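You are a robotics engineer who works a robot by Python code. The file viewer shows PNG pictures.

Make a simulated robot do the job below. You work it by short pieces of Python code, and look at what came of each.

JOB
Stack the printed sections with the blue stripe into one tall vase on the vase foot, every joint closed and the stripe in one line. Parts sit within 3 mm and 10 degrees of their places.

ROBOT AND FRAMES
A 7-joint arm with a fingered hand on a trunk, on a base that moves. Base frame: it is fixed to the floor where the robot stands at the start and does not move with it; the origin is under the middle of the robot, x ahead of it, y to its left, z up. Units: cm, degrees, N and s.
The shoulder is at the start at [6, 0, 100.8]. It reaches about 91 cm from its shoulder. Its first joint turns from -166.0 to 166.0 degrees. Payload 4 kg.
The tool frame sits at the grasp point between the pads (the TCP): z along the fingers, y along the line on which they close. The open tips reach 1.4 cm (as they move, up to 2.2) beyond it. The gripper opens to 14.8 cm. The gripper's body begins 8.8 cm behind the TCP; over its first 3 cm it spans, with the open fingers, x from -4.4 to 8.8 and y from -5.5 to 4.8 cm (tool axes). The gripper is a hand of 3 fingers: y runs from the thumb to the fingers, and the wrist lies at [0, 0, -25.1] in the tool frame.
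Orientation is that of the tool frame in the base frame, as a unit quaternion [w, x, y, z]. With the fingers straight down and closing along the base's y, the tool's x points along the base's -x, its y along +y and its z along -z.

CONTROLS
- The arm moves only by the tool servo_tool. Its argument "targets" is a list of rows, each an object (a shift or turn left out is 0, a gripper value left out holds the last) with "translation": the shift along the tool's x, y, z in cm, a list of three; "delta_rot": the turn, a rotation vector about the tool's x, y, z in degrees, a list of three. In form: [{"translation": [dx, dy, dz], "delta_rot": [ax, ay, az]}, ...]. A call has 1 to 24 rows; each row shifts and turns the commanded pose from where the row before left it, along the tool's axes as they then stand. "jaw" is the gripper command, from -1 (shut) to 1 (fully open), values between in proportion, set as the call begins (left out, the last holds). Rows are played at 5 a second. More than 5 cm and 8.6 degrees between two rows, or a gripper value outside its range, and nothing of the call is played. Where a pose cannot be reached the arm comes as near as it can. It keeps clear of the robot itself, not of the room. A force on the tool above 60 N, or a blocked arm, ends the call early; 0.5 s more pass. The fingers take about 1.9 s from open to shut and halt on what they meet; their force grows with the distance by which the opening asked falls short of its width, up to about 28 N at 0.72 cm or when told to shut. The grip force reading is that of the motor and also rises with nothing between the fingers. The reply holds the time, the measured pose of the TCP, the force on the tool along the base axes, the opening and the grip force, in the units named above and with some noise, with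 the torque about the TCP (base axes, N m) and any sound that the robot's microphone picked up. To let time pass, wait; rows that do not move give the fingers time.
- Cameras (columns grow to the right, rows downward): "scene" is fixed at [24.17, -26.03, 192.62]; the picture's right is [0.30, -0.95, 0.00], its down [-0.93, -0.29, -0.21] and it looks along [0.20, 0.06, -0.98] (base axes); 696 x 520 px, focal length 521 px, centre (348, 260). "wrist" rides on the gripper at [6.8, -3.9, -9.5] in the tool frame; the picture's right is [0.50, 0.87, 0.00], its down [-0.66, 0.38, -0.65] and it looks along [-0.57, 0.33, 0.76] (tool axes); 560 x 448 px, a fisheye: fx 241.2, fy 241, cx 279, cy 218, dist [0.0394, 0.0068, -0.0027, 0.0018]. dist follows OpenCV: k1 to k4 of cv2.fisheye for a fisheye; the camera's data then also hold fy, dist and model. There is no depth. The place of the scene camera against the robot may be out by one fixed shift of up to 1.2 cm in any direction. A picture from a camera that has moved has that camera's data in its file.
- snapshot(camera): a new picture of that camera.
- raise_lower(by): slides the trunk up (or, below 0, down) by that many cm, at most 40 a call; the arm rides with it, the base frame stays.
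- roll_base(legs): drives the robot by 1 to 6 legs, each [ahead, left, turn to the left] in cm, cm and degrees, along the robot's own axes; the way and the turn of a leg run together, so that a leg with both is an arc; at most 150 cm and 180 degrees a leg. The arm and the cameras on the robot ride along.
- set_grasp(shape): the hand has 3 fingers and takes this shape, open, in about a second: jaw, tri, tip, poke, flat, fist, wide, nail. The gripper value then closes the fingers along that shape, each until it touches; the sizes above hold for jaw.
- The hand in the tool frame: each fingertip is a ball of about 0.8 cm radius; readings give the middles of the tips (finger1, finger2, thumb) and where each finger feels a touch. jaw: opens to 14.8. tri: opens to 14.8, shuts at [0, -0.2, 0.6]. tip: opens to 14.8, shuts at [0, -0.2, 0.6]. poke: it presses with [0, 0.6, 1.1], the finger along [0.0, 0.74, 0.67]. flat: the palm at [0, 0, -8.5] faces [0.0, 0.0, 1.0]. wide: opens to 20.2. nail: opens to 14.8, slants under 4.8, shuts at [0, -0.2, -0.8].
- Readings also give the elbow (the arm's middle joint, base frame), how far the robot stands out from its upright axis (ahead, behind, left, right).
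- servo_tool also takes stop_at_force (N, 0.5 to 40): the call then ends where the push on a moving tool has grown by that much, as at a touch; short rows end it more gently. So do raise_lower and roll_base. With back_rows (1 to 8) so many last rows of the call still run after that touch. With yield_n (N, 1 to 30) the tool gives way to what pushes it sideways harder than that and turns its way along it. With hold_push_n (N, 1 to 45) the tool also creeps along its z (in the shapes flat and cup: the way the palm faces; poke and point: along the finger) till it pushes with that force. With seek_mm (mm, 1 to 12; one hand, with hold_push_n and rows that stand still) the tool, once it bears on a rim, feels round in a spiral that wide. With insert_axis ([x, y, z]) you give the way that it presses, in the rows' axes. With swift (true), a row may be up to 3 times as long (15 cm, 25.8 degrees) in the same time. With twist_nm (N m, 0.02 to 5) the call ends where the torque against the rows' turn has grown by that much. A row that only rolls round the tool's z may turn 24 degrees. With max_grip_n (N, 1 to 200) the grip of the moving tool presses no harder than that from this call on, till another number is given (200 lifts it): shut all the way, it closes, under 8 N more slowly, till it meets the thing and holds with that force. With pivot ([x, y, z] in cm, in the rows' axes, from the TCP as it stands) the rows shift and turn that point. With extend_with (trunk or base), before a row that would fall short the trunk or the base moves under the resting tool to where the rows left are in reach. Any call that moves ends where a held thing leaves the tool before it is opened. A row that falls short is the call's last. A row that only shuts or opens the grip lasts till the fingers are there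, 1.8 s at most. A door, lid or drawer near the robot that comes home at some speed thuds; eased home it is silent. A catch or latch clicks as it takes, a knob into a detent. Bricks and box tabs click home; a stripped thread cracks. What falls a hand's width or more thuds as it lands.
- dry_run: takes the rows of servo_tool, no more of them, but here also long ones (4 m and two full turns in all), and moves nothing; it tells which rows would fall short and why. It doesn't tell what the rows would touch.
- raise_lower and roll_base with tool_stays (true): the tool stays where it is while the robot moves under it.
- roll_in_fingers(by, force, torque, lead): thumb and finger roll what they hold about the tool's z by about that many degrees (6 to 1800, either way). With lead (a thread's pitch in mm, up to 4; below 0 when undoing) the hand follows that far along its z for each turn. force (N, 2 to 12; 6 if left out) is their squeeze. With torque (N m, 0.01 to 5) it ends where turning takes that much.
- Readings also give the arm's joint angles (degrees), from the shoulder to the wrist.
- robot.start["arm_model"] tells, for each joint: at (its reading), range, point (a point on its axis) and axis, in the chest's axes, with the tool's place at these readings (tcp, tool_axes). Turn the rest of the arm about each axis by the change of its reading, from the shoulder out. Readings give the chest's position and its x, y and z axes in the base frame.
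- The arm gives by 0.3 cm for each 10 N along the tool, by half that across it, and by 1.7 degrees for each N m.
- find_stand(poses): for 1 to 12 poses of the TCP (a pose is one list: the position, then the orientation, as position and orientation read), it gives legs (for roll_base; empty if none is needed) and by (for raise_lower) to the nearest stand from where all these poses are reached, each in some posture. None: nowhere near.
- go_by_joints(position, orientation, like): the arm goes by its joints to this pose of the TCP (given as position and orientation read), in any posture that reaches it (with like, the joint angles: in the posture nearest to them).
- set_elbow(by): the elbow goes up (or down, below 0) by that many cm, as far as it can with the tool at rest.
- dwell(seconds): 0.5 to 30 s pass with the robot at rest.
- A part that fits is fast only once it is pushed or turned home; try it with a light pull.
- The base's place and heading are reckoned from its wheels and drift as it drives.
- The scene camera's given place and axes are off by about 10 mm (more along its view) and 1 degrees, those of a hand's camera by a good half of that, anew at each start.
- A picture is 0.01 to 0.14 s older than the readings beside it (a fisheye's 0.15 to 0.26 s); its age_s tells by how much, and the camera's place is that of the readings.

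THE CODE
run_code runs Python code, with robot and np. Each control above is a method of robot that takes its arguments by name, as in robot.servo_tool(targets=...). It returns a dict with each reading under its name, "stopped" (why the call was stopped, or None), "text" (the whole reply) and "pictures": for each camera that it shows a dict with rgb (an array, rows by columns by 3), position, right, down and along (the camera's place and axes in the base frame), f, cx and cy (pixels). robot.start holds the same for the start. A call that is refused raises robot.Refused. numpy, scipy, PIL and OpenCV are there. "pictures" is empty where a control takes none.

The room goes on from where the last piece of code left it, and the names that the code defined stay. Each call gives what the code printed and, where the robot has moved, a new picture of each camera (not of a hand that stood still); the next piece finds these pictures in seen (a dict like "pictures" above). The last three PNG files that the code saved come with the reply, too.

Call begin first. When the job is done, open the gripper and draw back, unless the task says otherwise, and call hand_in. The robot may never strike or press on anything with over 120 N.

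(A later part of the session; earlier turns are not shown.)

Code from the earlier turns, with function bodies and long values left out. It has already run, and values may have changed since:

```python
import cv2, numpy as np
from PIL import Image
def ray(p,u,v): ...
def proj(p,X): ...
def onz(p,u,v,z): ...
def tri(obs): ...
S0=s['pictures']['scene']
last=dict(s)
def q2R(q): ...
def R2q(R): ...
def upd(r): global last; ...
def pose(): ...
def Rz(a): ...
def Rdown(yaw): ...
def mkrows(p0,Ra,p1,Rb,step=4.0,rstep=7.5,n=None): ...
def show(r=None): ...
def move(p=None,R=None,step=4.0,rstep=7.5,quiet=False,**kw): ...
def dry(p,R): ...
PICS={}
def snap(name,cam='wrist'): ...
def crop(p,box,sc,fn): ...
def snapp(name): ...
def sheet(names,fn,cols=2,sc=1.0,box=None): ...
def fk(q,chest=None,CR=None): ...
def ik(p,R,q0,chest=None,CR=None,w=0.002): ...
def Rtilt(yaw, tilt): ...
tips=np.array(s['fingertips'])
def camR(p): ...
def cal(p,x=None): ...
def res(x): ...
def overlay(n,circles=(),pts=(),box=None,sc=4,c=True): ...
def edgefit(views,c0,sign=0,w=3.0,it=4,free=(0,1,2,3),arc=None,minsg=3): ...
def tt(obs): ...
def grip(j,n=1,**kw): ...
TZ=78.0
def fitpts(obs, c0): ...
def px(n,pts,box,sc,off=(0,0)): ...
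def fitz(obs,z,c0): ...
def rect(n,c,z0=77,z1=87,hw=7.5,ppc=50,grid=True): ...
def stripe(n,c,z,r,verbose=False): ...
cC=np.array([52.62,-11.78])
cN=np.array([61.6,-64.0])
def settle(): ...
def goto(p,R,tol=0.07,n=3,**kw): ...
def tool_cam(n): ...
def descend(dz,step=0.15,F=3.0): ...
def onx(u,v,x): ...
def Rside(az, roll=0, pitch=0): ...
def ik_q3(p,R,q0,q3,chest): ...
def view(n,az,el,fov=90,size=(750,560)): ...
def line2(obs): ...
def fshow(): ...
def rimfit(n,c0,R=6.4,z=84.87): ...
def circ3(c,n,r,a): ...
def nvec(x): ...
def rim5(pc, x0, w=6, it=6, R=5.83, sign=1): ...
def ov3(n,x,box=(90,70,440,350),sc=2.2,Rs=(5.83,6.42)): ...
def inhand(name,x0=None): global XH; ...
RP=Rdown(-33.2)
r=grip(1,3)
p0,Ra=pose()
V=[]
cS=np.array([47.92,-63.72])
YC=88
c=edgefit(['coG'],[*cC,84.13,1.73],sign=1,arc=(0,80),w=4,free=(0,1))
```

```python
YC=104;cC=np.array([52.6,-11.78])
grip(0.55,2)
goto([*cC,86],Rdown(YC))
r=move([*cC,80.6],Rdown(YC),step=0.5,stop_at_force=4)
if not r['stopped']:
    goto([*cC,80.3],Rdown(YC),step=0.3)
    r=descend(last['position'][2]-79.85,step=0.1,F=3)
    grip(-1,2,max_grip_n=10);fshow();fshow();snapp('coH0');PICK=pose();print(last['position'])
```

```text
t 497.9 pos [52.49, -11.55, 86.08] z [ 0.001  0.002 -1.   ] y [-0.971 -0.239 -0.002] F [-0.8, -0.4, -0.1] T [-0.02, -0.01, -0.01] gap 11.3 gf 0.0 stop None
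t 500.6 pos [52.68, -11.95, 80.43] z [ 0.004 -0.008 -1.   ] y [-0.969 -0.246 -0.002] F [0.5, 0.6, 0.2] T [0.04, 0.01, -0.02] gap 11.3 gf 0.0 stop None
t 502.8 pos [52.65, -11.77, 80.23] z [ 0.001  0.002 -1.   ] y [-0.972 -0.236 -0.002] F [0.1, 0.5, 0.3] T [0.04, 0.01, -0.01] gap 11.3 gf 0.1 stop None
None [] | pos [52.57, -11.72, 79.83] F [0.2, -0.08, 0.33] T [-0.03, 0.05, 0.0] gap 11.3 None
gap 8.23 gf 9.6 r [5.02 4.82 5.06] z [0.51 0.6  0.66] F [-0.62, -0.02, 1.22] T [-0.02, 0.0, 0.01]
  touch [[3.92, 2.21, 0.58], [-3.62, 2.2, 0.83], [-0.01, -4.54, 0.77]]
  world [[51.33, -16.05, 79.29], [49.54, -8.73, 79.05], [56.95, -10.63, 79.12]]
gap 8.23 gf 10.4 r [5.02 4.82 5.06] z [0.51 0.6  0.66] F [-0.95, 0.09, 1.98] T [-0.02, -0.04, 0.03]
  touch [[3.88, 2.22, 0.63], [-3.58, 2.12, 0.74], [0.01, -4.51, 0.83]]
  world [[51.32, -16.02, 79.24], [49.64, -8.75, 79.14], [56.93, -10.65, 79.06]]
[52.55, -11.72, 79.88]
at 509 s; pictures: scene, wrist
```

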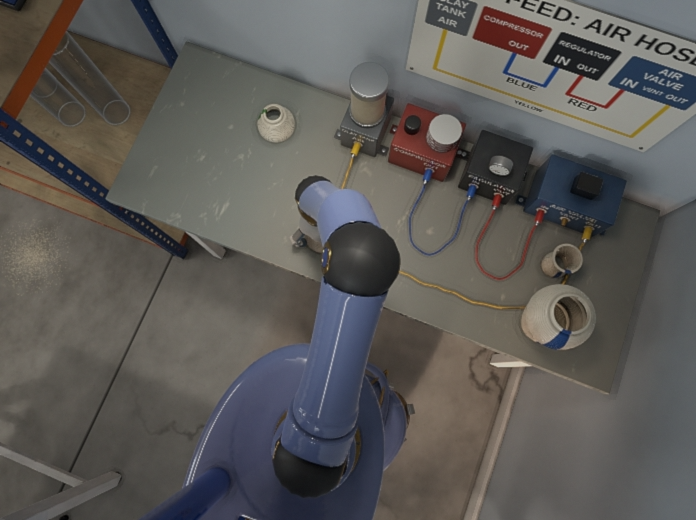

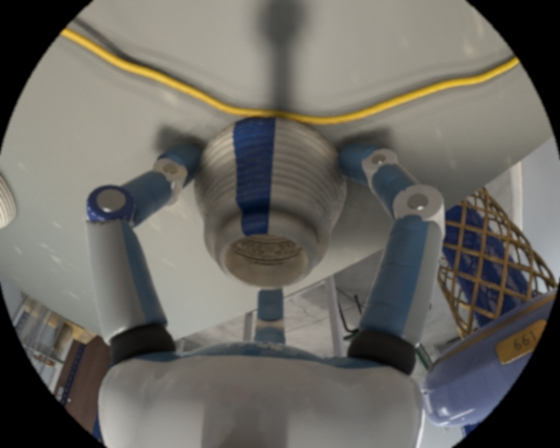

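```python
p0,Ra=pose()
move(p0+[0,0,1.5],Rdown(YC),step=0.3);fshow();snapp('coH1')
upd(robot.dwell(seconds=2));fshow();snapp('coH2')
def conefit(n):
    t=tool_cam(n)
    print(n,edgefit([t],[0,0,4.27,1.73],sign=0,arc=(0,60),w=4,free=(0,1)),edgefit([t],[0,0,-1.0,4.55],sign=0,arc=(0,50),w=3,free=(0,1)),stripe(t,(0,0),1.1,3.55),stripe(t,(0,0),-0.3,4.3))
for n in ('coH0','coH1','coH2'): conefit(n)
sheet([overlay(t,[(0,0,4.27,1.73),(0,0,-1.85,4.55),(0,0,3.15,2.9)],box=(170,100,370,310),sc=3.7) for t in('coH0T','coH2T')],'a.png')
```

```text
t 509.9 pos [52.41, -11.79, 81.36] z [ 0.001  0.002 -1.   ] y [-0.971 -0.239 -0.002] F [-0.2, 0.1, -0.4] T [0.03, 0.02, -0.01] gap 8.22 gf 9.8 stop None
gap 8.22 gf 10.1 r [5.02 4.82 5.06] z [0.51 0.6  0.66] F [-0.24, -0.25, -1.22] T [0.0, 0.0, -0.01]
  touch [[3.87, 2.1, 0.82], [-3.66, 2.14, 0.79], [-0.01, -4.48, 0.83]]
  world [[51.32, -16.04, 80.55], [49.48, -8.74, 80.59], [56.78, -10.7, 80.56]]
gap 8.22 gf 10.4 r [5.02 4.63 5.06] z [0.51 0.57 0.66] F [-0.26, -0.11, -1.44] T [0.02, 0.03, -0.05]
  touch [[3.96, 2.11, 0.79], [-3.54, 2.15, 0.8], [-0.08, -4.55, 0.84]]
  world [[51.33, -16.13, 80.58], [49.5, -8.85, 80.58], [56.83, -10.62, 80.55]]
coH0 (array([ 0.07, -0.12,  4.27,  1.73]), 0.57, 25) (array([ 0.02, -0.07, -1.  ,  4.55]), 0.46, 21) (np.float64(40.2), np.float64(25.5)) (np.float64(40.5), np.float64(26.0))
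coH1 (array([ 0.14, -0.  ,  4.27,  1.73]), 0.4, 24) (array([ 0.07, -0.07, -1.  ,  4.55]), 0.42, 19) (np.float64(40.5), np.float64(25.0)) (np.float64(40.5), np.float64(26.0))
coH2 (array([0.14, 0.01, 4.27, 1.73]), 0.45, 25) (array([ 0.06, -0.06, -1.  ,  4.55]), 0.52, 17) (np.float64(40.5), np.float64(25.0)) (np.float64(40.5), np.float64(26.0))
at 514 s; pictures: scene, wrist, a.png
```

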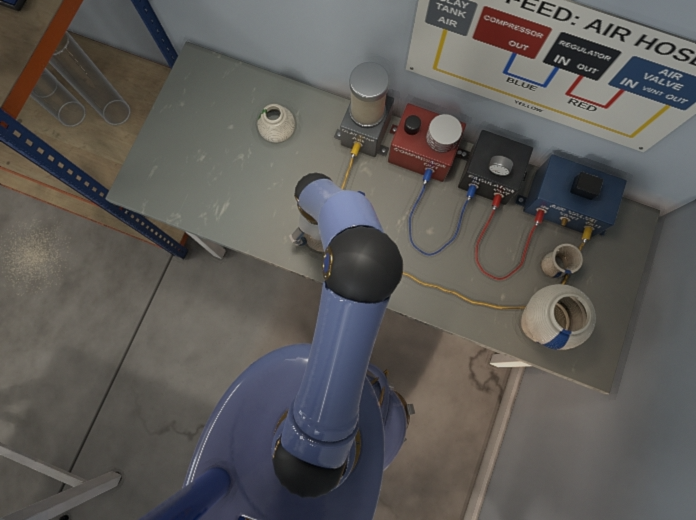

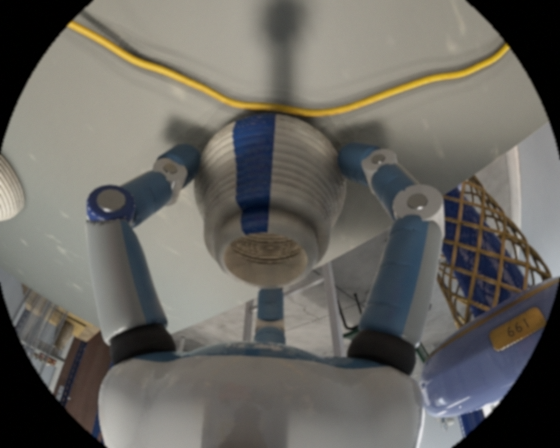

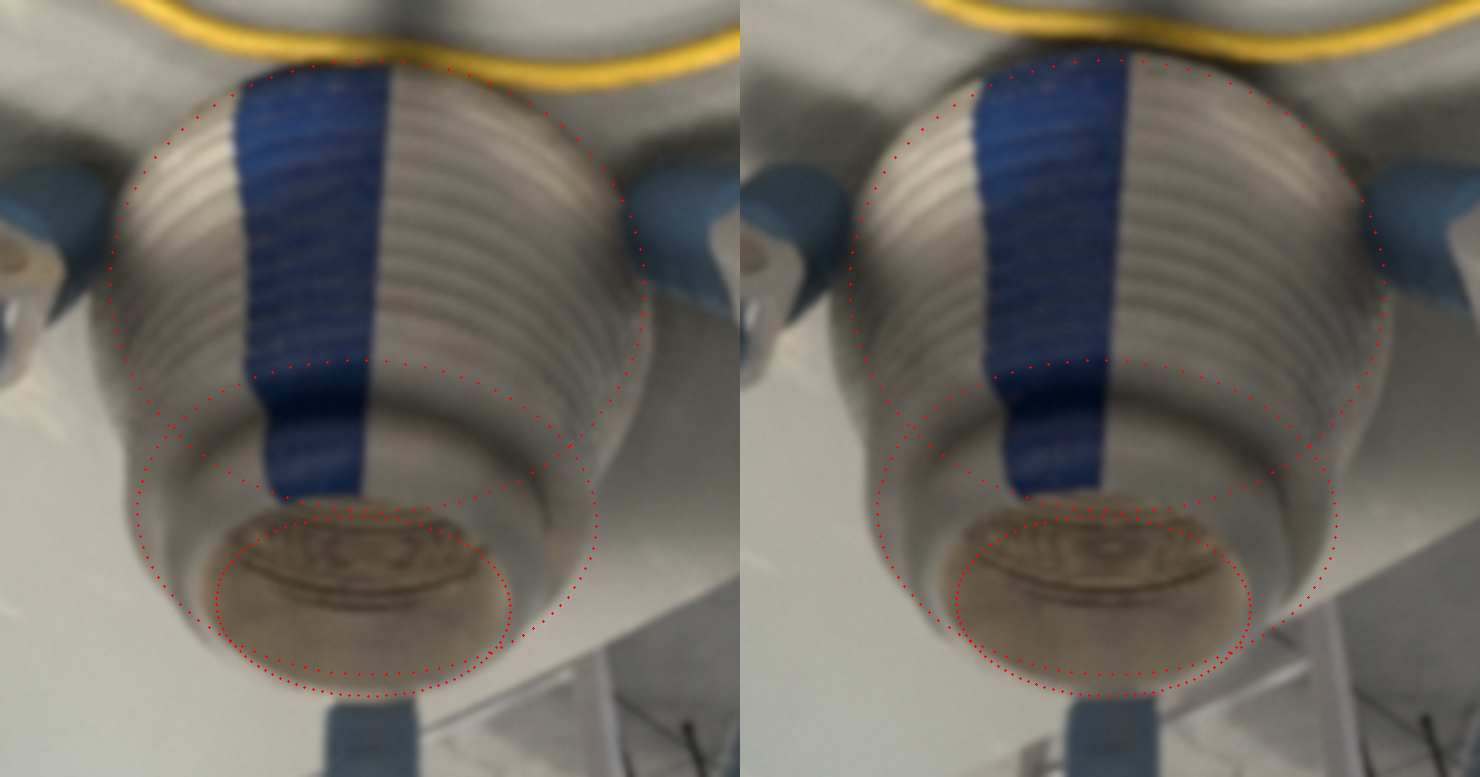

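```python
RP=Rdown(-42.4)
move([52.5,-12,90],Rdown(YC),step=1.5,quiet=True)
move([54,-28,98],Rdown(30),step=2,rstep=5,quiet=True)
move([54,-46,104],RP,step=2,rstep=5,quiet=True)
goto([54,-61,107],RP,step=2);snapp('stC3');fshow();conefit('stC3')
print(last['joint angles'],last['elbow'])
print(edgefit(['stC3'],[48.02,-63.66,95.7,3.35],sign=1,arc=(0,100),w=3,free=(0,1)))
Image.fromarray(overlay('stC3',[(48.02,-63.66,95.7,3.35)],box=(100,0,400,200),sc=4)).save('a.png')
```

```text
t 527.5 pos [54.01, -61.05, 107.13] z [-0.002  0.001 -1.   ] y [ 0.672  0.741 -0.001] F [0.2, -0.3, -0.1] T [-0.01, 0.04, -0.02] gap 8.15 gf 10.3 stop None
gap 8.15 gf 10.2 r [4.96 4.63 5.06] z [0.55 0.57 0.66] F [0.17, -0.13, -0.62] T [-0.03, 0.0, -0.03]
  touch [[3.89, 2.1, 0.8], [-3.47, 1.97, 0.83], [-0.01, -4.49, 0.77]]
  world [[52.54, -56.89, 106.33], [57.9, -61.93, 106.28], [51.0, -64.39, 106.35]]
stC3 (array([ 0.07, -0.17,  4.27,  1.73]), 0.28, 16) (array([-0.01, -0.1 , -1.  ,  4.55]), 0.25, 8) (np.float64(41.0), np.float64(25.0)) (np.float64(40.8), np.float64(25.5))
[38.6, 37.9, -2.3, 64.1, 1.5, 78.1, -88.4] [29.35, -39.81, 135.1]
(array([ 48.14, -63.89,  95.7 ,   3.35]), 0.25, 57)
at 529 s; pictures: scene, wrist, a.png
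```

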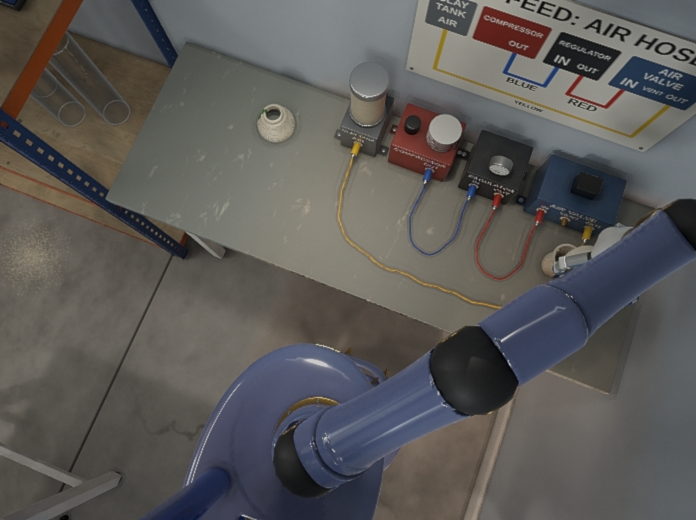

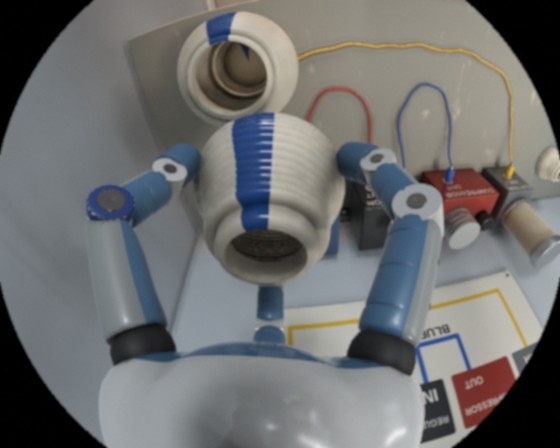

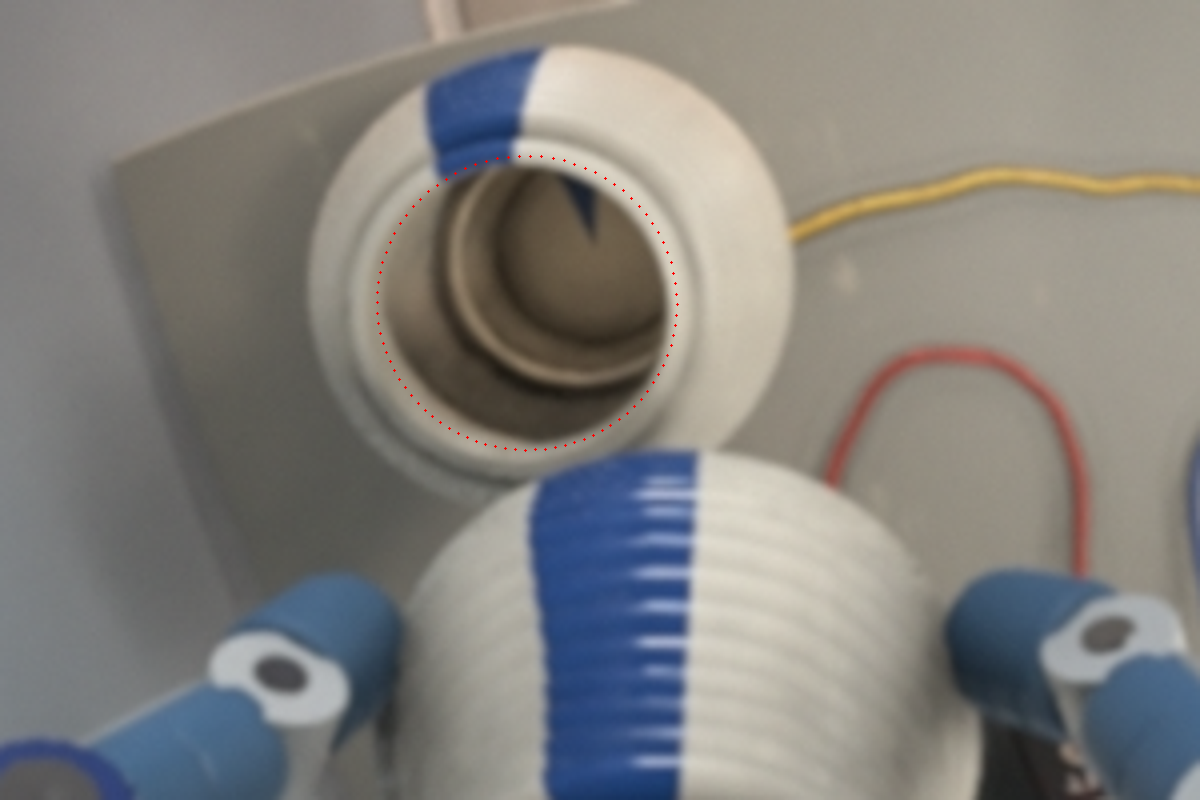

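```python
tp=np.array([48.05,-63.76])
move([*tp,103],RP,step=2,quiet=True)
goto([*tp,98.7],RP,step=0.8,tol=0.05,n=4)
r=descend(2.7)
snapp('coP');conefit('coP')
```

```text
t 533.9 pos [48.01, -63.79, 98.75] z [-0.001 -0.002 -1.   ] y [ 0.676  0.737 -0.002] F [-0.5, -0.6, -2.0] T [0.02, -0.02, 0.02] gap 8.08 gf 9.8 stop None
stopped in row 16: the force on the tool changed by as much as was asked; the commanded pose now lies on the row's line, as far along as the tool got [] | pos [47.96, -63.77, 96.94] F [-0.31, 0.32, -0.31] T [0.06, -0.02, 0.02] gap 8.07 [[3.85, 2.12, 0.84], [-3.57, 2.02, 0.83], [0.02, -4.43, 0.79]]
coP (array([ 0.18, -0.04,  4.27,  1.73]), 0.43, 9) (array([-0.04,  0.04, -1.  ,  4.55]), 0.15, 10) (np.float64(41.5), np.float64(25.0)) (np.float64(41.2), np.float64(25.5))
at 539 s; pictures: scene, wrist
```

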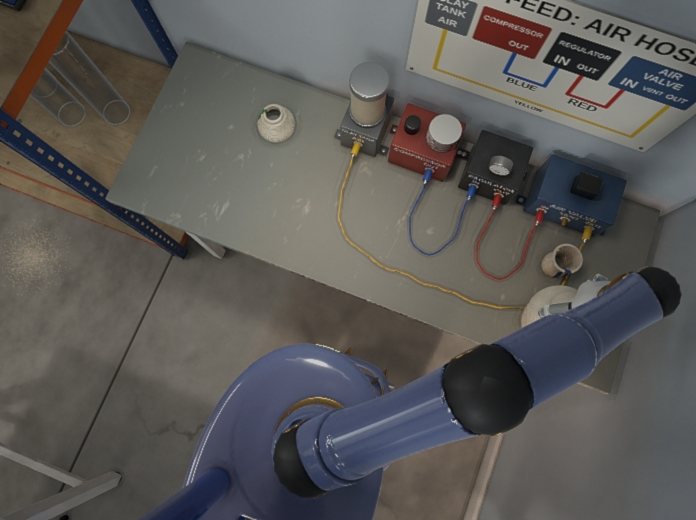

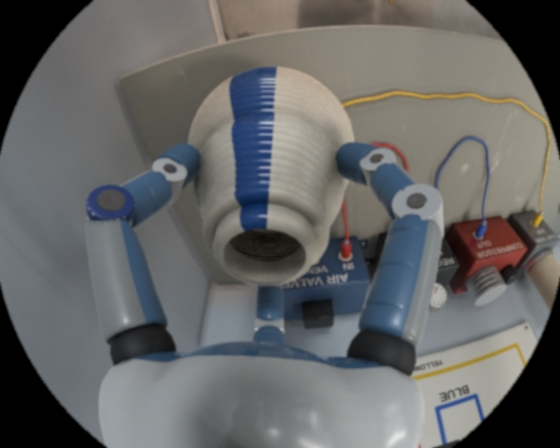

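```python
r=descend(0.6,step=0.08,F=6)
for i in range(2):
    upd(robot.servo_tool(targets=[{'translation':[0,0,0.07],'delta_rot':[0,0,0]}]*2));r=upd(robot.dwell(seconds=0.8));print(r['position'],r['mean force'],r['torque'])
    if r['mean force'][2]>3.5: break
snapp('coP2');conefit('coP2')
crop(PICS['coP2'],(170,50,380,300),4,'a.png')
```

```text
stopped in row 7: the force on the tool changed by as much as was asked; the commanded pose now lies on the row's line, as far along as the tool got [] | pos [47.97, -63.77, 96.91] F [0.05, -0.02, 1.21] T [0.04, 0.05, -0.04] gap 8.07 [[3.92, 2.1, 0.79], [-3.51, 2.0, 0.8], [0.0, -4.6, 0.73]]
[47.97, -63.77, 96.9] [-0.28, 0.08, 3.08] [0.08, 0.07, 0.01]
[48.06, -63.64, 96.84] [1.4, 0.72, 7.38] [0.11, 0.05, -0.03]
coP2 (array([-0.05, -0.2 ,  4.27,  1.73]), 0.43, 16) (array([ 0.04, -0.19, -1.  ,  4.55]), 0.47, 11) (np.float64(41.8), np.float64(25.5)) (np.float64(41.5), np.float64(26.0))
at 545 s; pictures: scene, wrist, a.png
```

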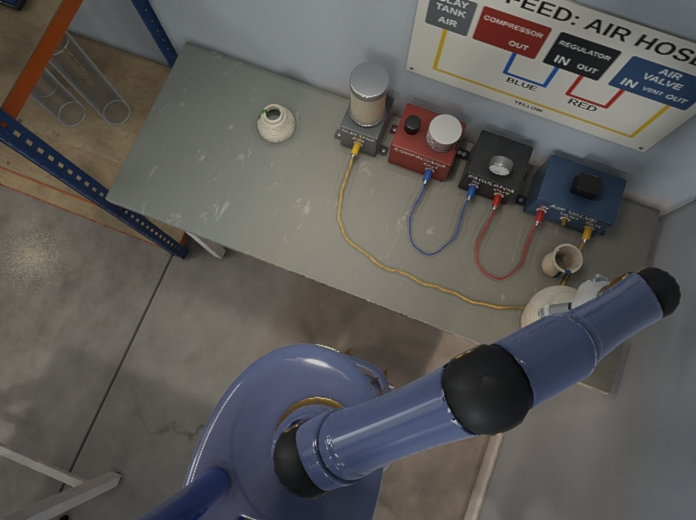

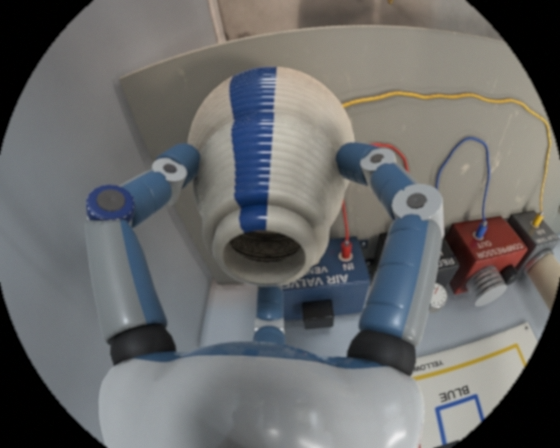

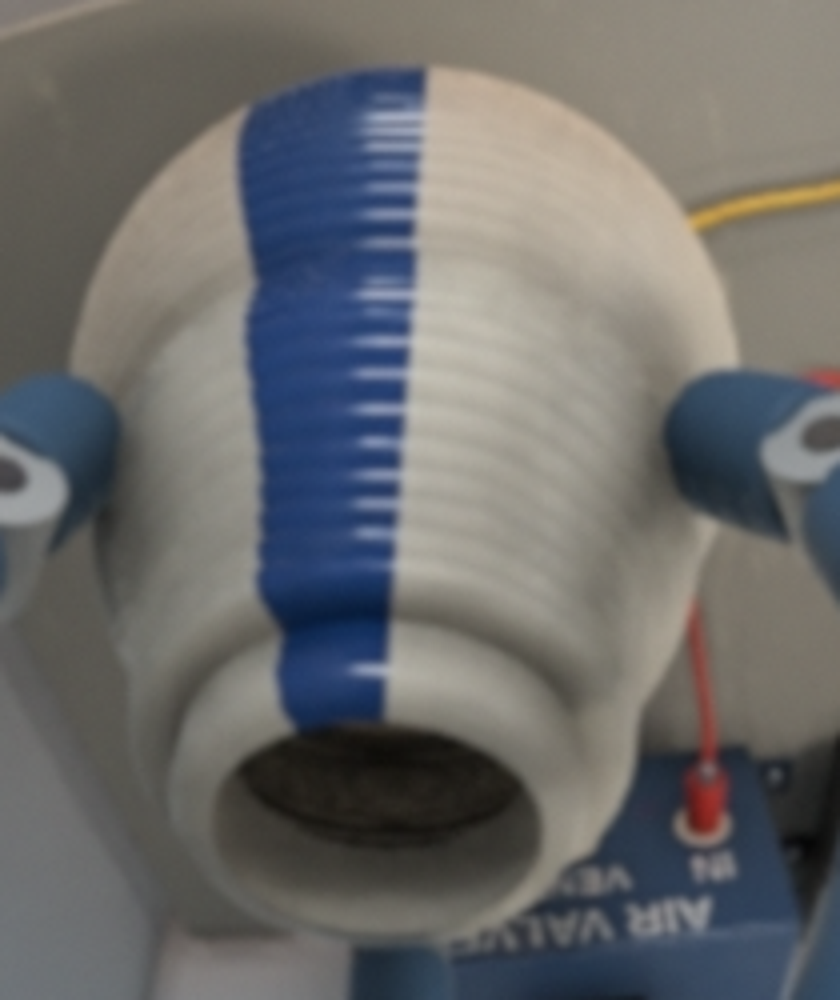

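```python
upd(robot.servo_tool(targets=[{'translation':[0,0,-0.08],'delta_rot':[0,0,0]}]*3));r=settle();print(r['position'],r['mean force'])
r=grip(0.6,3);print(r['finger_gap'],r['ft_force'],r.get('touch'))
p0,Ra=pose()
move([p0[0],p0[1],104],Ra,step=0.8,stop_at_force=4)
grip(1,1)
move([*cS,108],Rdown(-35),quiet=True)
V=[]
for yaw in (25,-65,-155,-245):
    move([*cS,108],Rdown(yaw),quiet=True);settle();snapp(f'st3m{yaw}');V.append(f'st3m{yaw}')
c=edgefit(V,[*cS,101,1.75],sign=0,arc=(0,70),w=4);print('cone lip',c,[stripe(n,c[0][:2],c[0][2],2.0) for n in V])
print('shoulder outline',edgefit(V,[*cS,90.3,6.38],sign=-1,arc=(0,70),w=3,free=(0,1,3)))
move([*cS,108],Rdown(-160),quiet=True)
move([47,-46,108],Rdown(-100),quiet=True)
move([45,-49,95],Rtilt(-95,45));snapp('st3s')
sheet([overlay(n,[(*c[0],)],box=(200,70,350,210),sc=5) for n in V],'a.png')
sheet([rect('st3s',cS,z0=77,z1=103,hw=9,ppc=45)],'b.png',cols=1)
```

```text
[48.06, -63.58, 96.91] [-0.1, 0.02, 1.49]
11.65 [-0.3, 0.9, 0.2] None
t 551.4 pos [47.8, -63.77, 104.05] z [ 0.001 -0.003 -1.   ] y [ 0.676  0.737 -0.001] F [0.2, 0.1, -0.2] T [0.02, -0.02, -0.04] gap 11.65 gf 0.0 stop None
cone lip (array([ 47.72, -63.77, 101.12,   1.8 ]), 0.26, 178) [(np.float64(179.8), np.float64(20.5)), (np.float64(175.2), np.float64(21.5)), (np.float64(174.0), np.float64(20.0)), (np.float64(176.5), np.float64(22.0))]
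shoulder outline (array([ 47.84, -63.84,  90.3 ,   6.48]), 0.24, 154)
t 575.0 pos [44.89, -48.9, 94.99] z [ 0.293 -0.639 -0.711] y [0.935 0.037 0.353] F [-0.4, -0.2, 0.8] T [0.01, -0.04, 0.03] gap 14.7 gf 0.0 stop None
at 576 s; pictures: scene, wrist, a.png, b.png
```

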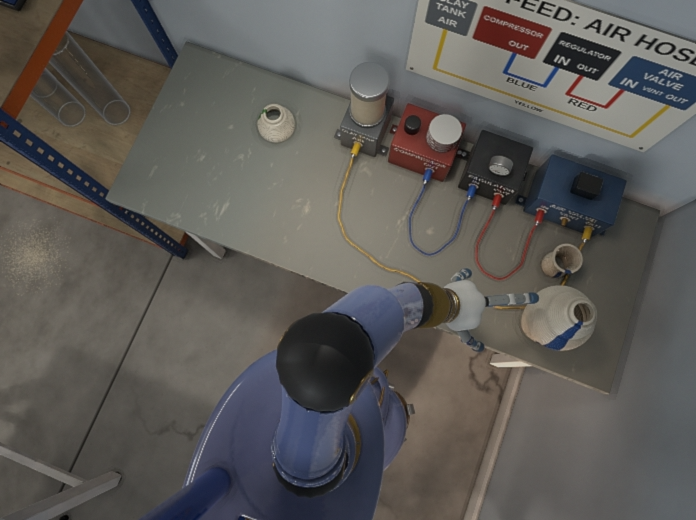

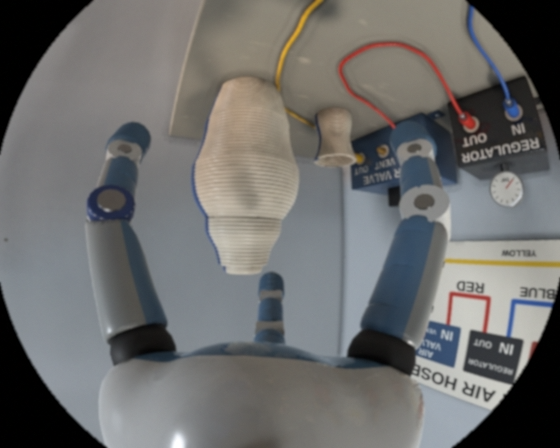

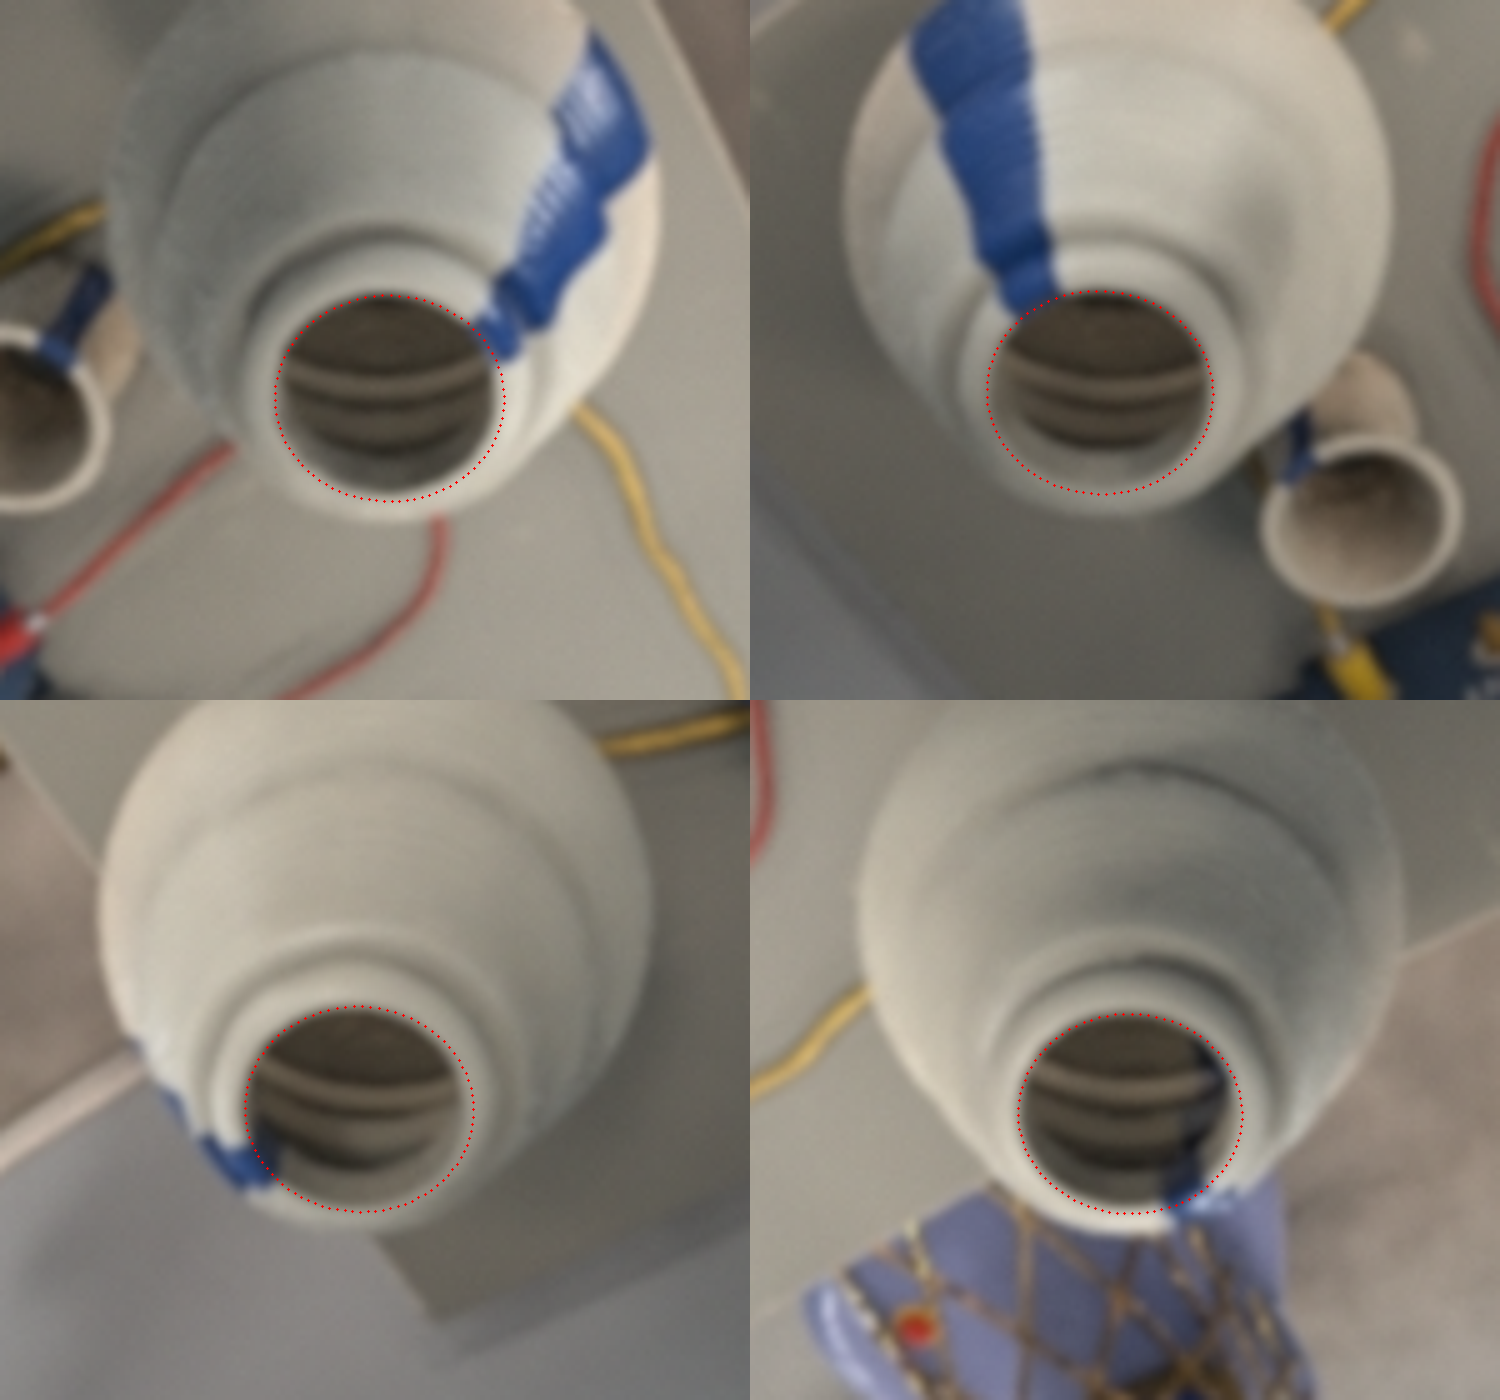

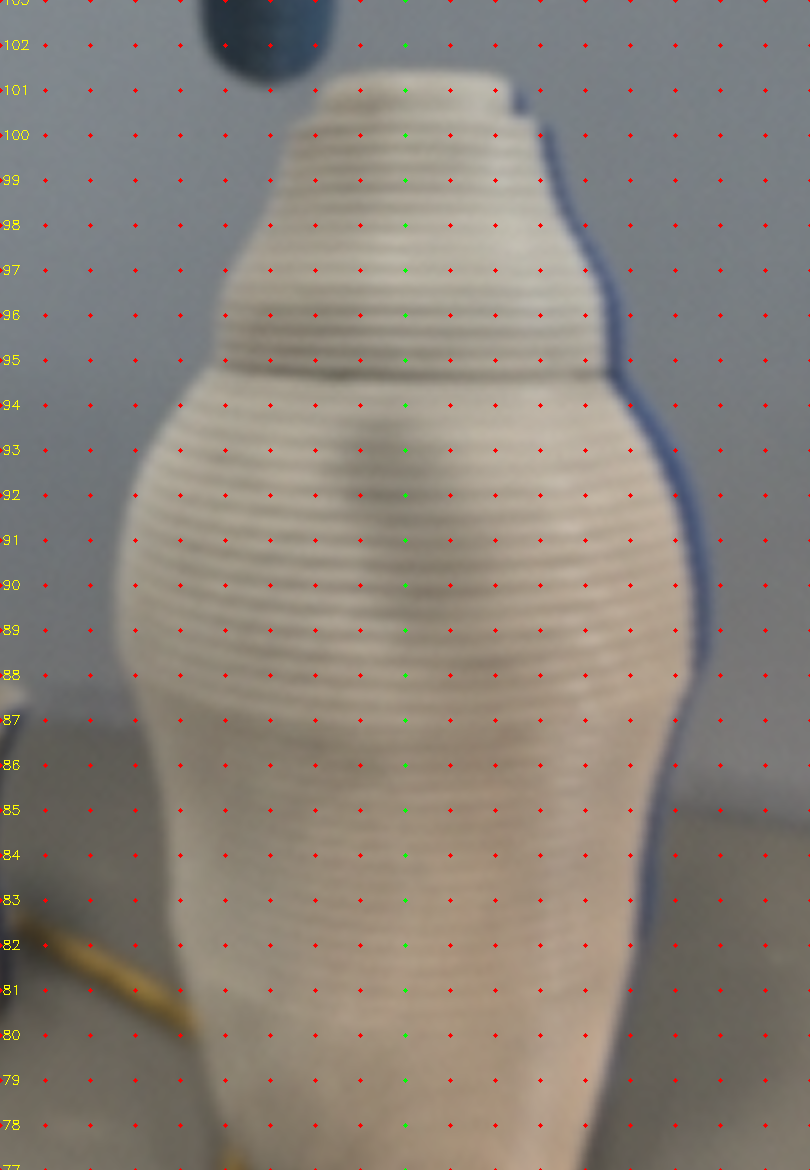

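```python
def campose(c,z,az,dist,tilt):
    R=Rtilt(az-210,tilt)
    cam=np.array([c[0]+dist*np.cos(np.radians(az)),c[1]+dist*np.sin(np.radians(az)),z])
    p=cam-R@np.array([7.55,-4.25,-10.2])
    T=p+tips@R.T
    print('tcp',p.round(1),'tips dist,z',[(round(float(np.hypot(*(t[:2]-c))),1),round(float(t[2]),1)) for t in T])
    return p,R
p,R=campose(cS,94.8,100,17,75);dry(p,R)
move(p+np.array([-1,6,0]),R,step=2,rstep=5);print(last['joint angles'],last['elbow'])
move(p,R,step=1,stop_at_force=3);snapp('j3a')
sheet([rect('j3a',cS,z0=86,z1=103,hw=8,ppc=70,grid=False)],'a.png',cols=1);print(cal(PICS['j3a'])['position'])
```

```text
tcp [ 47.  -58.9 100.5] tips dist,z [(8.8, 96.4), (2.3, 108.4), (9.0, 96.4)]
every row is in reach
fingertips at the last pose, as now bent (base frame): [[53.9, -57.2, 96.4], [47.5, -61.5, 108.4], [39.9, -59.7, 96.5]]
t 577.4 pos [45.99, -52.82, 100.45] z [ 0.167 -0.954 -0.249] y [0.878 0.029 0.479] F [-1.2, 0.0, 0.2] T [0.01, -0.02, -0.02] gap 14.7 gf 0.0 stop None
[-18.3, 35.4, -27.6, 136.5, -100.0, 58.0, 111.4] [32.74, -19.94, 136.75]
t 580.3 pos [47.01, -59.0, 100.55] z [ 0.166 -0.952 -0.257] y [0.875 0.022 0.483] F [-0.3, 0.1, 1.0] T [0.01, 0.02, -0.03] gap 14.7 gf 0.1 stop None
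[ 45.30413525 -46.60994488  95.28469904]
at 581 s; pictures: scene, wrist, a.png
```

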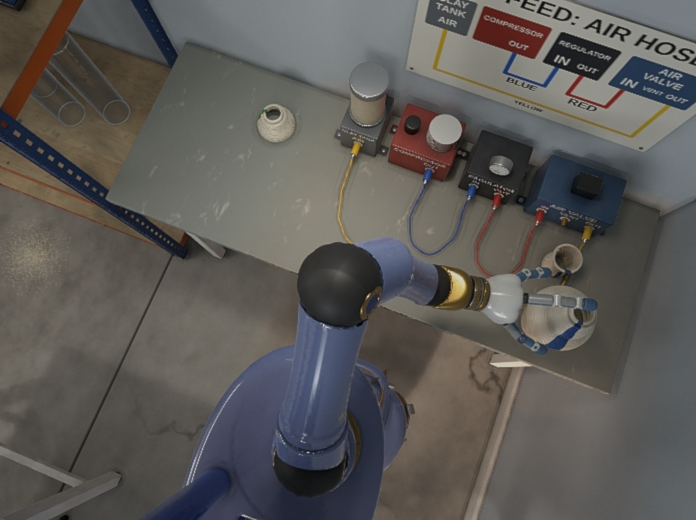

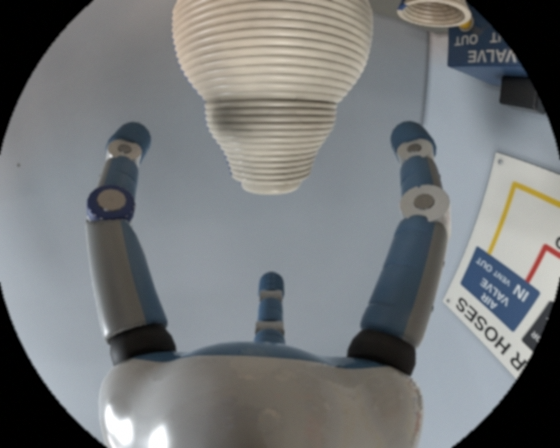

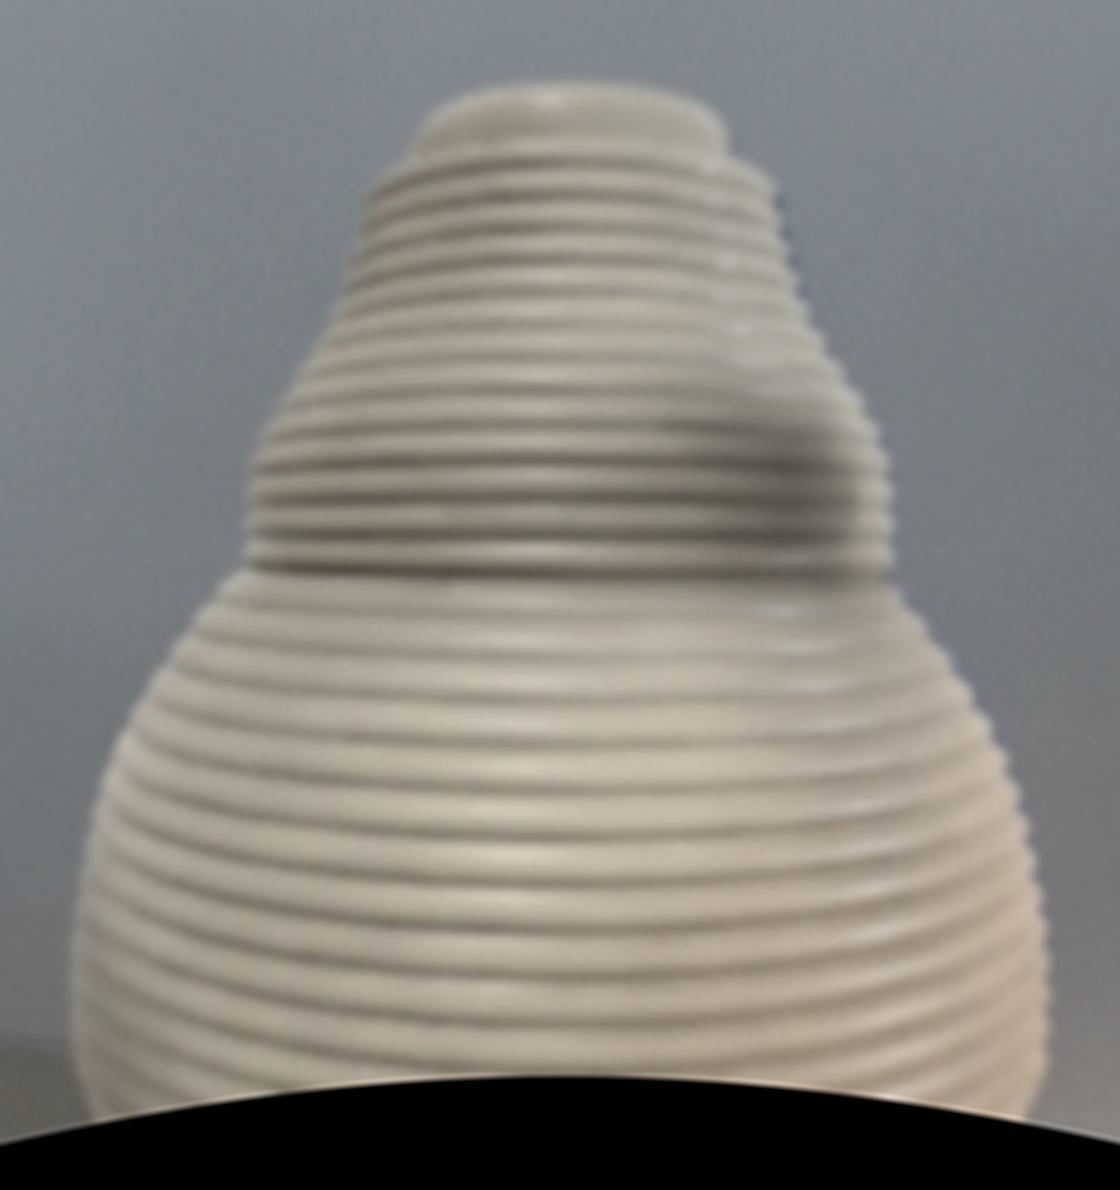

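```python
p0,R=pose()
move(p0+np.array([-1.5,10,2]),R,step=2,quiet=True)
YN=-150
move([54,-43,106],Rdown(YN+20),step=2,rstep=6);print(last['joint angles'],last['elbow'])
grip(0.12,2)
move([59,-46,98],Rdown(YN),step=2);print(last['joint angles'],last['elbow'])
snapp('nk0')
dry([61.6,-64,91],Rdown(YN))
for P in ([61.6,-55,92],[61.6,-64,91],[61.6,-64,83.4]):
    q,e=ik(np.array(P),Rdown(YN),last['joint angles']);pts=fk(q)[2]
    seg=pts[3]+np.linspace(0,1,30)[:,None]*(pts[5]-pts[3])
    print(P,q.round(0),round(e,2),pts[3].round(0),'forearm axis to vase top',np.linalg.norm(seg-[*cS,101],axis=1).min().round(1))
```

```text
t 585.5 pos [54.15, -42.91, 105.97] z [ 0.     0.004 -1.   ] y [ 0.767 -0.642 -0.003] F [-0.4, 0.0, 0.3] T [-0.01, -0.01, 0.0] gap 14.7 gf 0.0 stop None
[13.1, 21.7, -12.3, 92.9, 5.2, 66.0, 13.4] [26.07, -29.42, 140.89]
t 589.1 pos [58.98, -46.09, 98.03] z [-0.003 -0.003 -1.   ] y [ 0.497 -0.868  0.001] F [-0.3, 0.6, -0.1] T [-0.01, 0.0, -0.02] gap 8.26 gf 0.1 stop None
[13.1, 36.3, -15.3, 84.7, 10.1, 60.5, 29.7] [32.78, -30.96, 135.81]
every row is in reach
fingertips at the last pose, as now bent (base frame): [[66.4, -64.0, 90.4], [59.0, -68.2, 90.4], [59.1, -59.7, 90.4]]
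[61.6, -55, 92] [ 23.  52. -14.  67.  12.  62.  23.] 0.0 [ 37. -37. 129.] forearm axis to vase top 22.8
[61.6, -64, 91] [ 33.  65. -13.  43.  12.  73.  18.] 0.0 [ 37. -43. 122.] forearm axis to vase top 18.9
[61.6, -64, 83.4] [ 33.  71. -12.  45.  13.  66.  18.] 0.0 [ 38. -44. 119.] forearm axis to vase top 13.6
at 590 s; pictures: scene, wrist
```

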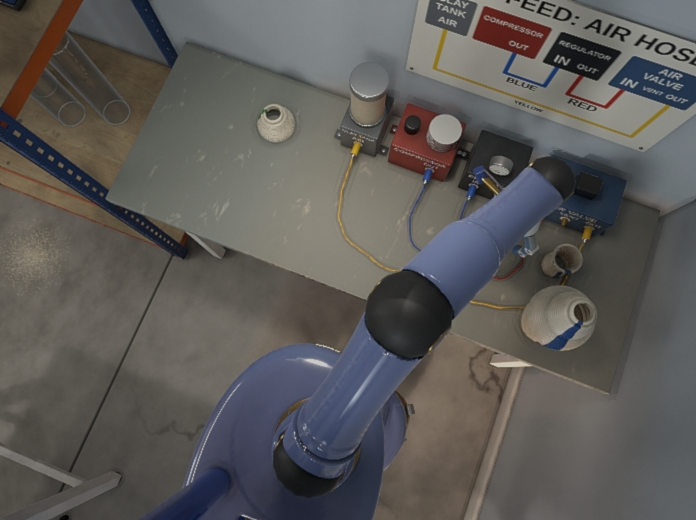

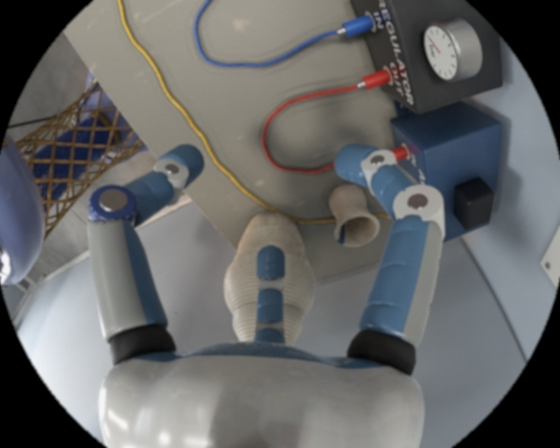

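```python
move([61.6,-51,93],Rdown(YN),step=1.5,quiet=True)
r=move([*cN,92],Rdown(YN),step=0.8,stop_at_force=3)
goto([*cN,91],Rdown(YN));snapp('nkG');print(last['joint angles'],last['elbow'])
c=edgefit(['nkG'],[*cN,85.8,3.22],sign=-1,arc=(30,180),w=4,free=(0,1));print(c,stripe('nkG',c[0][:2],85.75,2.95))
print('box front corners',onz(S0,523,206,78).round(1),onz(S0,597,234,78).round(1),'plug',onz(S0,585,241,81).round(1))
Image.fromarray(overlay('nkG',[(*cN,85.8,3.22)],box=(170,50,420,260),sc=4)).save('a.png')
```

```text
t 596.8 pos [61.45, -64.18, 92.02] z [ 0.001  0.004 -1.   ] y [ 0.499 -0.867 -0.003] F [-0.6, -0.4, 0.2] T [0.02, 0.0, -0.01] gap 8.26 gf 0.0 stop None
t 599.1 pos [61.64, -64.03, 90.93] z [-0.002  0.006 -1.   ] y [ 0.497 -0.868 -0.006] F [0.4, -0.2, 0.4] T [0.01, 0.01, 0.0] gap 8.26 gf 0.0 stop None
[32.8, 64.7, -13.4, 43.5, 12.8, 73.0, 17.7] [37.4, -43.35, 121.7]
(array([ 61.66, -63.87,  85.8 ,   3.22]), 0.24, 78) (np.float64(195.5), np.float64(24.0))
box front corners [ 72.3 -53.1  78. ] [ 70.9 -70.7  78. ] plug [ 67.3 -67.4  81. ]
at 600 s; pictures: scene, wrist, a.png
```

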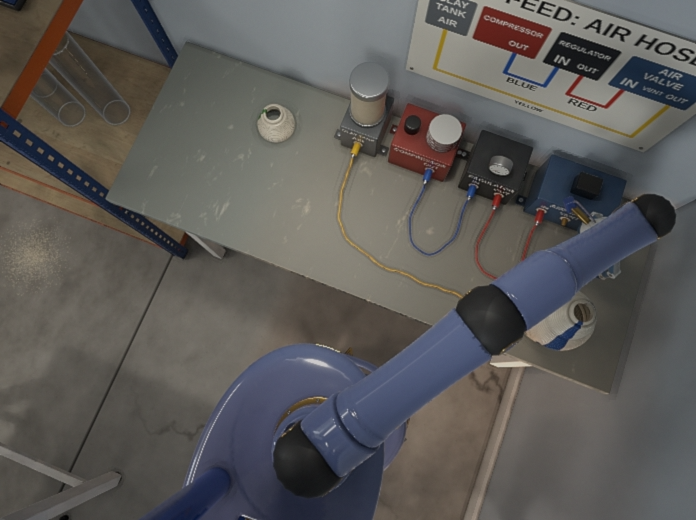

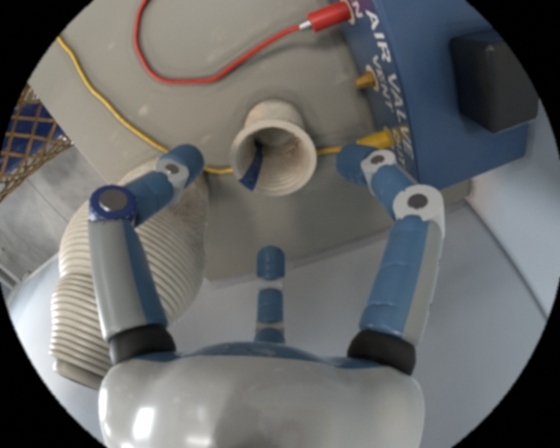

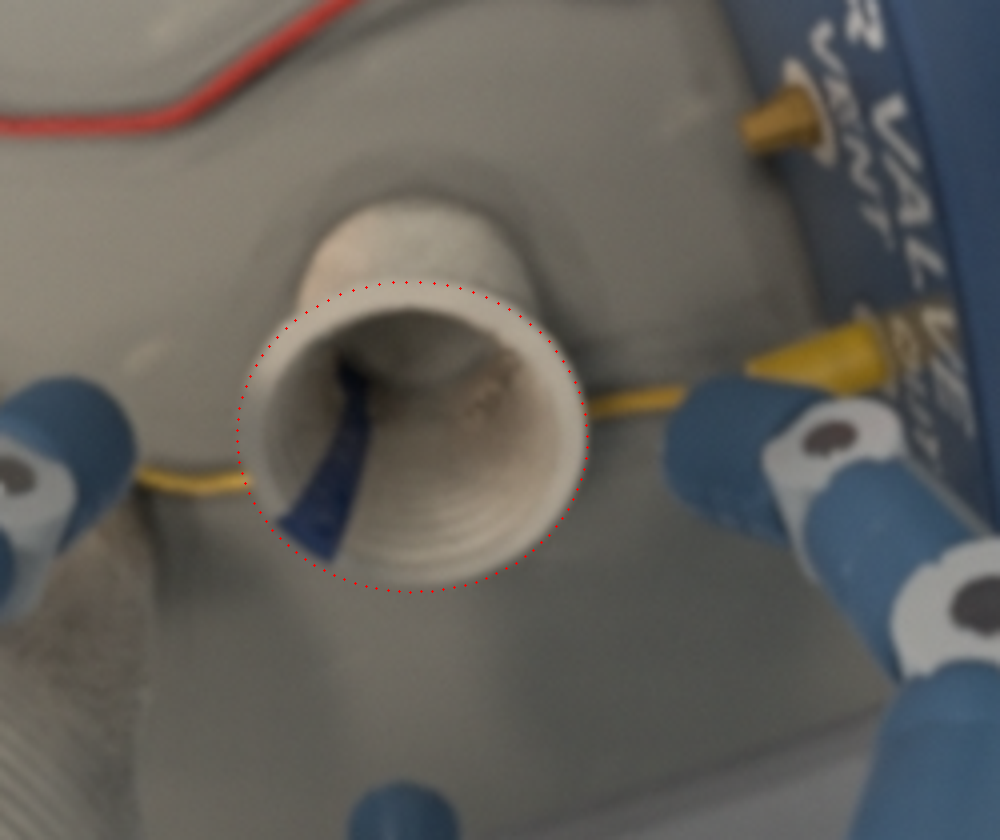

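```python
cN=np.array([61.62,-63.96])
r=move([*cN,83.4],Rdown(YN),step=0.5,stop_at_force=3)
if not r['stopped']:
    goto([*cN,83.4],Rdown(YN));print(last['joint angles'],last['elbow'])
    grip(-1,2,max_grip_n=9);fshow();fshow();snapp('nkH0');PICK=pose();print(last['position'])
    p0,Ra=pose()
    move(p0+[0,0,1.5],Rdown(YN),step=0.3);fshow();snapp('nkH1')
    HN=PICK[0][2]-TZ
    def neckfit(n):
        t=tool_cam(n);zt=85.8-PICK[0][2]
        c=edgefit([t],[0,0,zt,3.22],sign=0,arc=(60,180),w=3,free=(0,1))
        print(n,c,edgefit([t],[0,0,zt,2.68],sign=1,arc=(0,90),w=3,free=(0,1)),stripe(t,(0,0),zt,2.95),stripe(t,(0,0),zt-0.8,2.35))
    neckfit('nkH0');neckfit('nkH1')
    sheet([overlay(t,[(0,0,85.8-PICK[0][2],3.22),(0,0,-HN,2.87)],box=(180,90,360,290),sc=4) for t in('nkH0T','nkH1T')],'a.png')
```

```text
t 603.2 pos [61.61, -64.0, 83.39] z [ 0.001 -0.004 -1.   ] y [ 0.506 -0.863  0.004] F [0.8, 0.6, 0.3] T [-0.01, 0.02, -0.03] gap 8.26 gf 0.0 stop None
t 604.2 pos [61.62, -64.0, 83.37] z [ 0.001 -0.004 -1.   ] y [ 0.499 -0.867  0.004] F [0.2, 0.0, -0.4] T [-0.01, -0.01, -0.01] gap 8.26 gf 0.0 stop None
[32.7, 70.4, -12.8, 45.7, 13.2, 64.9, 17.4] [38.21, -43.55, 118.98]
gap 4.47 gf 9.1 r [3.2  3.08 2.7 ] z [0.52 0.51 0.58] F [-0.15, 0.07, -0.01] T [0.03, -0.01, 0.04]
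  touch [[2.33, 1.46, 0.57], [-2.07, 1.39, 0.46], [0.05, -2.17, 0.47]]
  world [[64.35, -64.13, 82.77], [60.5, -66.27, 82.88], [60.56, -62.12, 82.87]]
gap 4.47 gf 9.3 r [3.2  3.08 2.7 ] z [0.52 0.51 0.58] F [-0.02, 0.22, -0.19] T [0.0, 0.02, -0.01]
  touch [[2.29, 1.43, 0.54], [-2.08, 1.4, 0.48], [-0.02, -2.21, 0.49]]
  world [[64.3, -64.13, 82.79], [60.5, -66.28, 82.85], [60.48, -62.13, 82.84]]
[61.6, -64.03, 83.33]
t 609.3 pos [61.57, -64.08, 84.95] z [ 0.001 -0.004 -1.   ] y [ 0.499 -0.867  0.004] F [-0.9, -0.6, -1.0] T [-0.05, 0.0, 0.03] gap 4.45 gf 8.8 stop None
gap 4.45 gf 9.1 r [3.25 3.1  2.7 ] z [0.56 0.63 0.58] F [-0.18, -0.05, -0.64] T [0.02, 0.03, 0.03]
  touch [[2.3, 1.53, 0.55], [-2.08, 1.38, 0.5], [0.01, -2.21, 0.5]]
  world [[64.32, -64.25, 84.37], [60.45, -66.31, 84.43], [60.47, -62.15, 84.41]]
nkH0 (array([ 0.24, -0.1 ,  2.47,  3.22]), 0.37, 64) (array([-0.  ,  0.02,  2.47,  2.68]), 0.67, 18) (np.float64(169.2), np.float64(28.5)) (np.float64(170.0), np.float64(25.0))
nkH1 (array([ 0.25, -0.12,  2.47,  3.22]), 0.24, 59) (array([ 0.24, -0.21,  2.47,  2.68]), 0.24, 46) (np.float64(171.2), np.float64(26.5)) (np.float64(171.0), np.float64(25.0))
at 610 s; pictures: scene, wrist, a.png
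```

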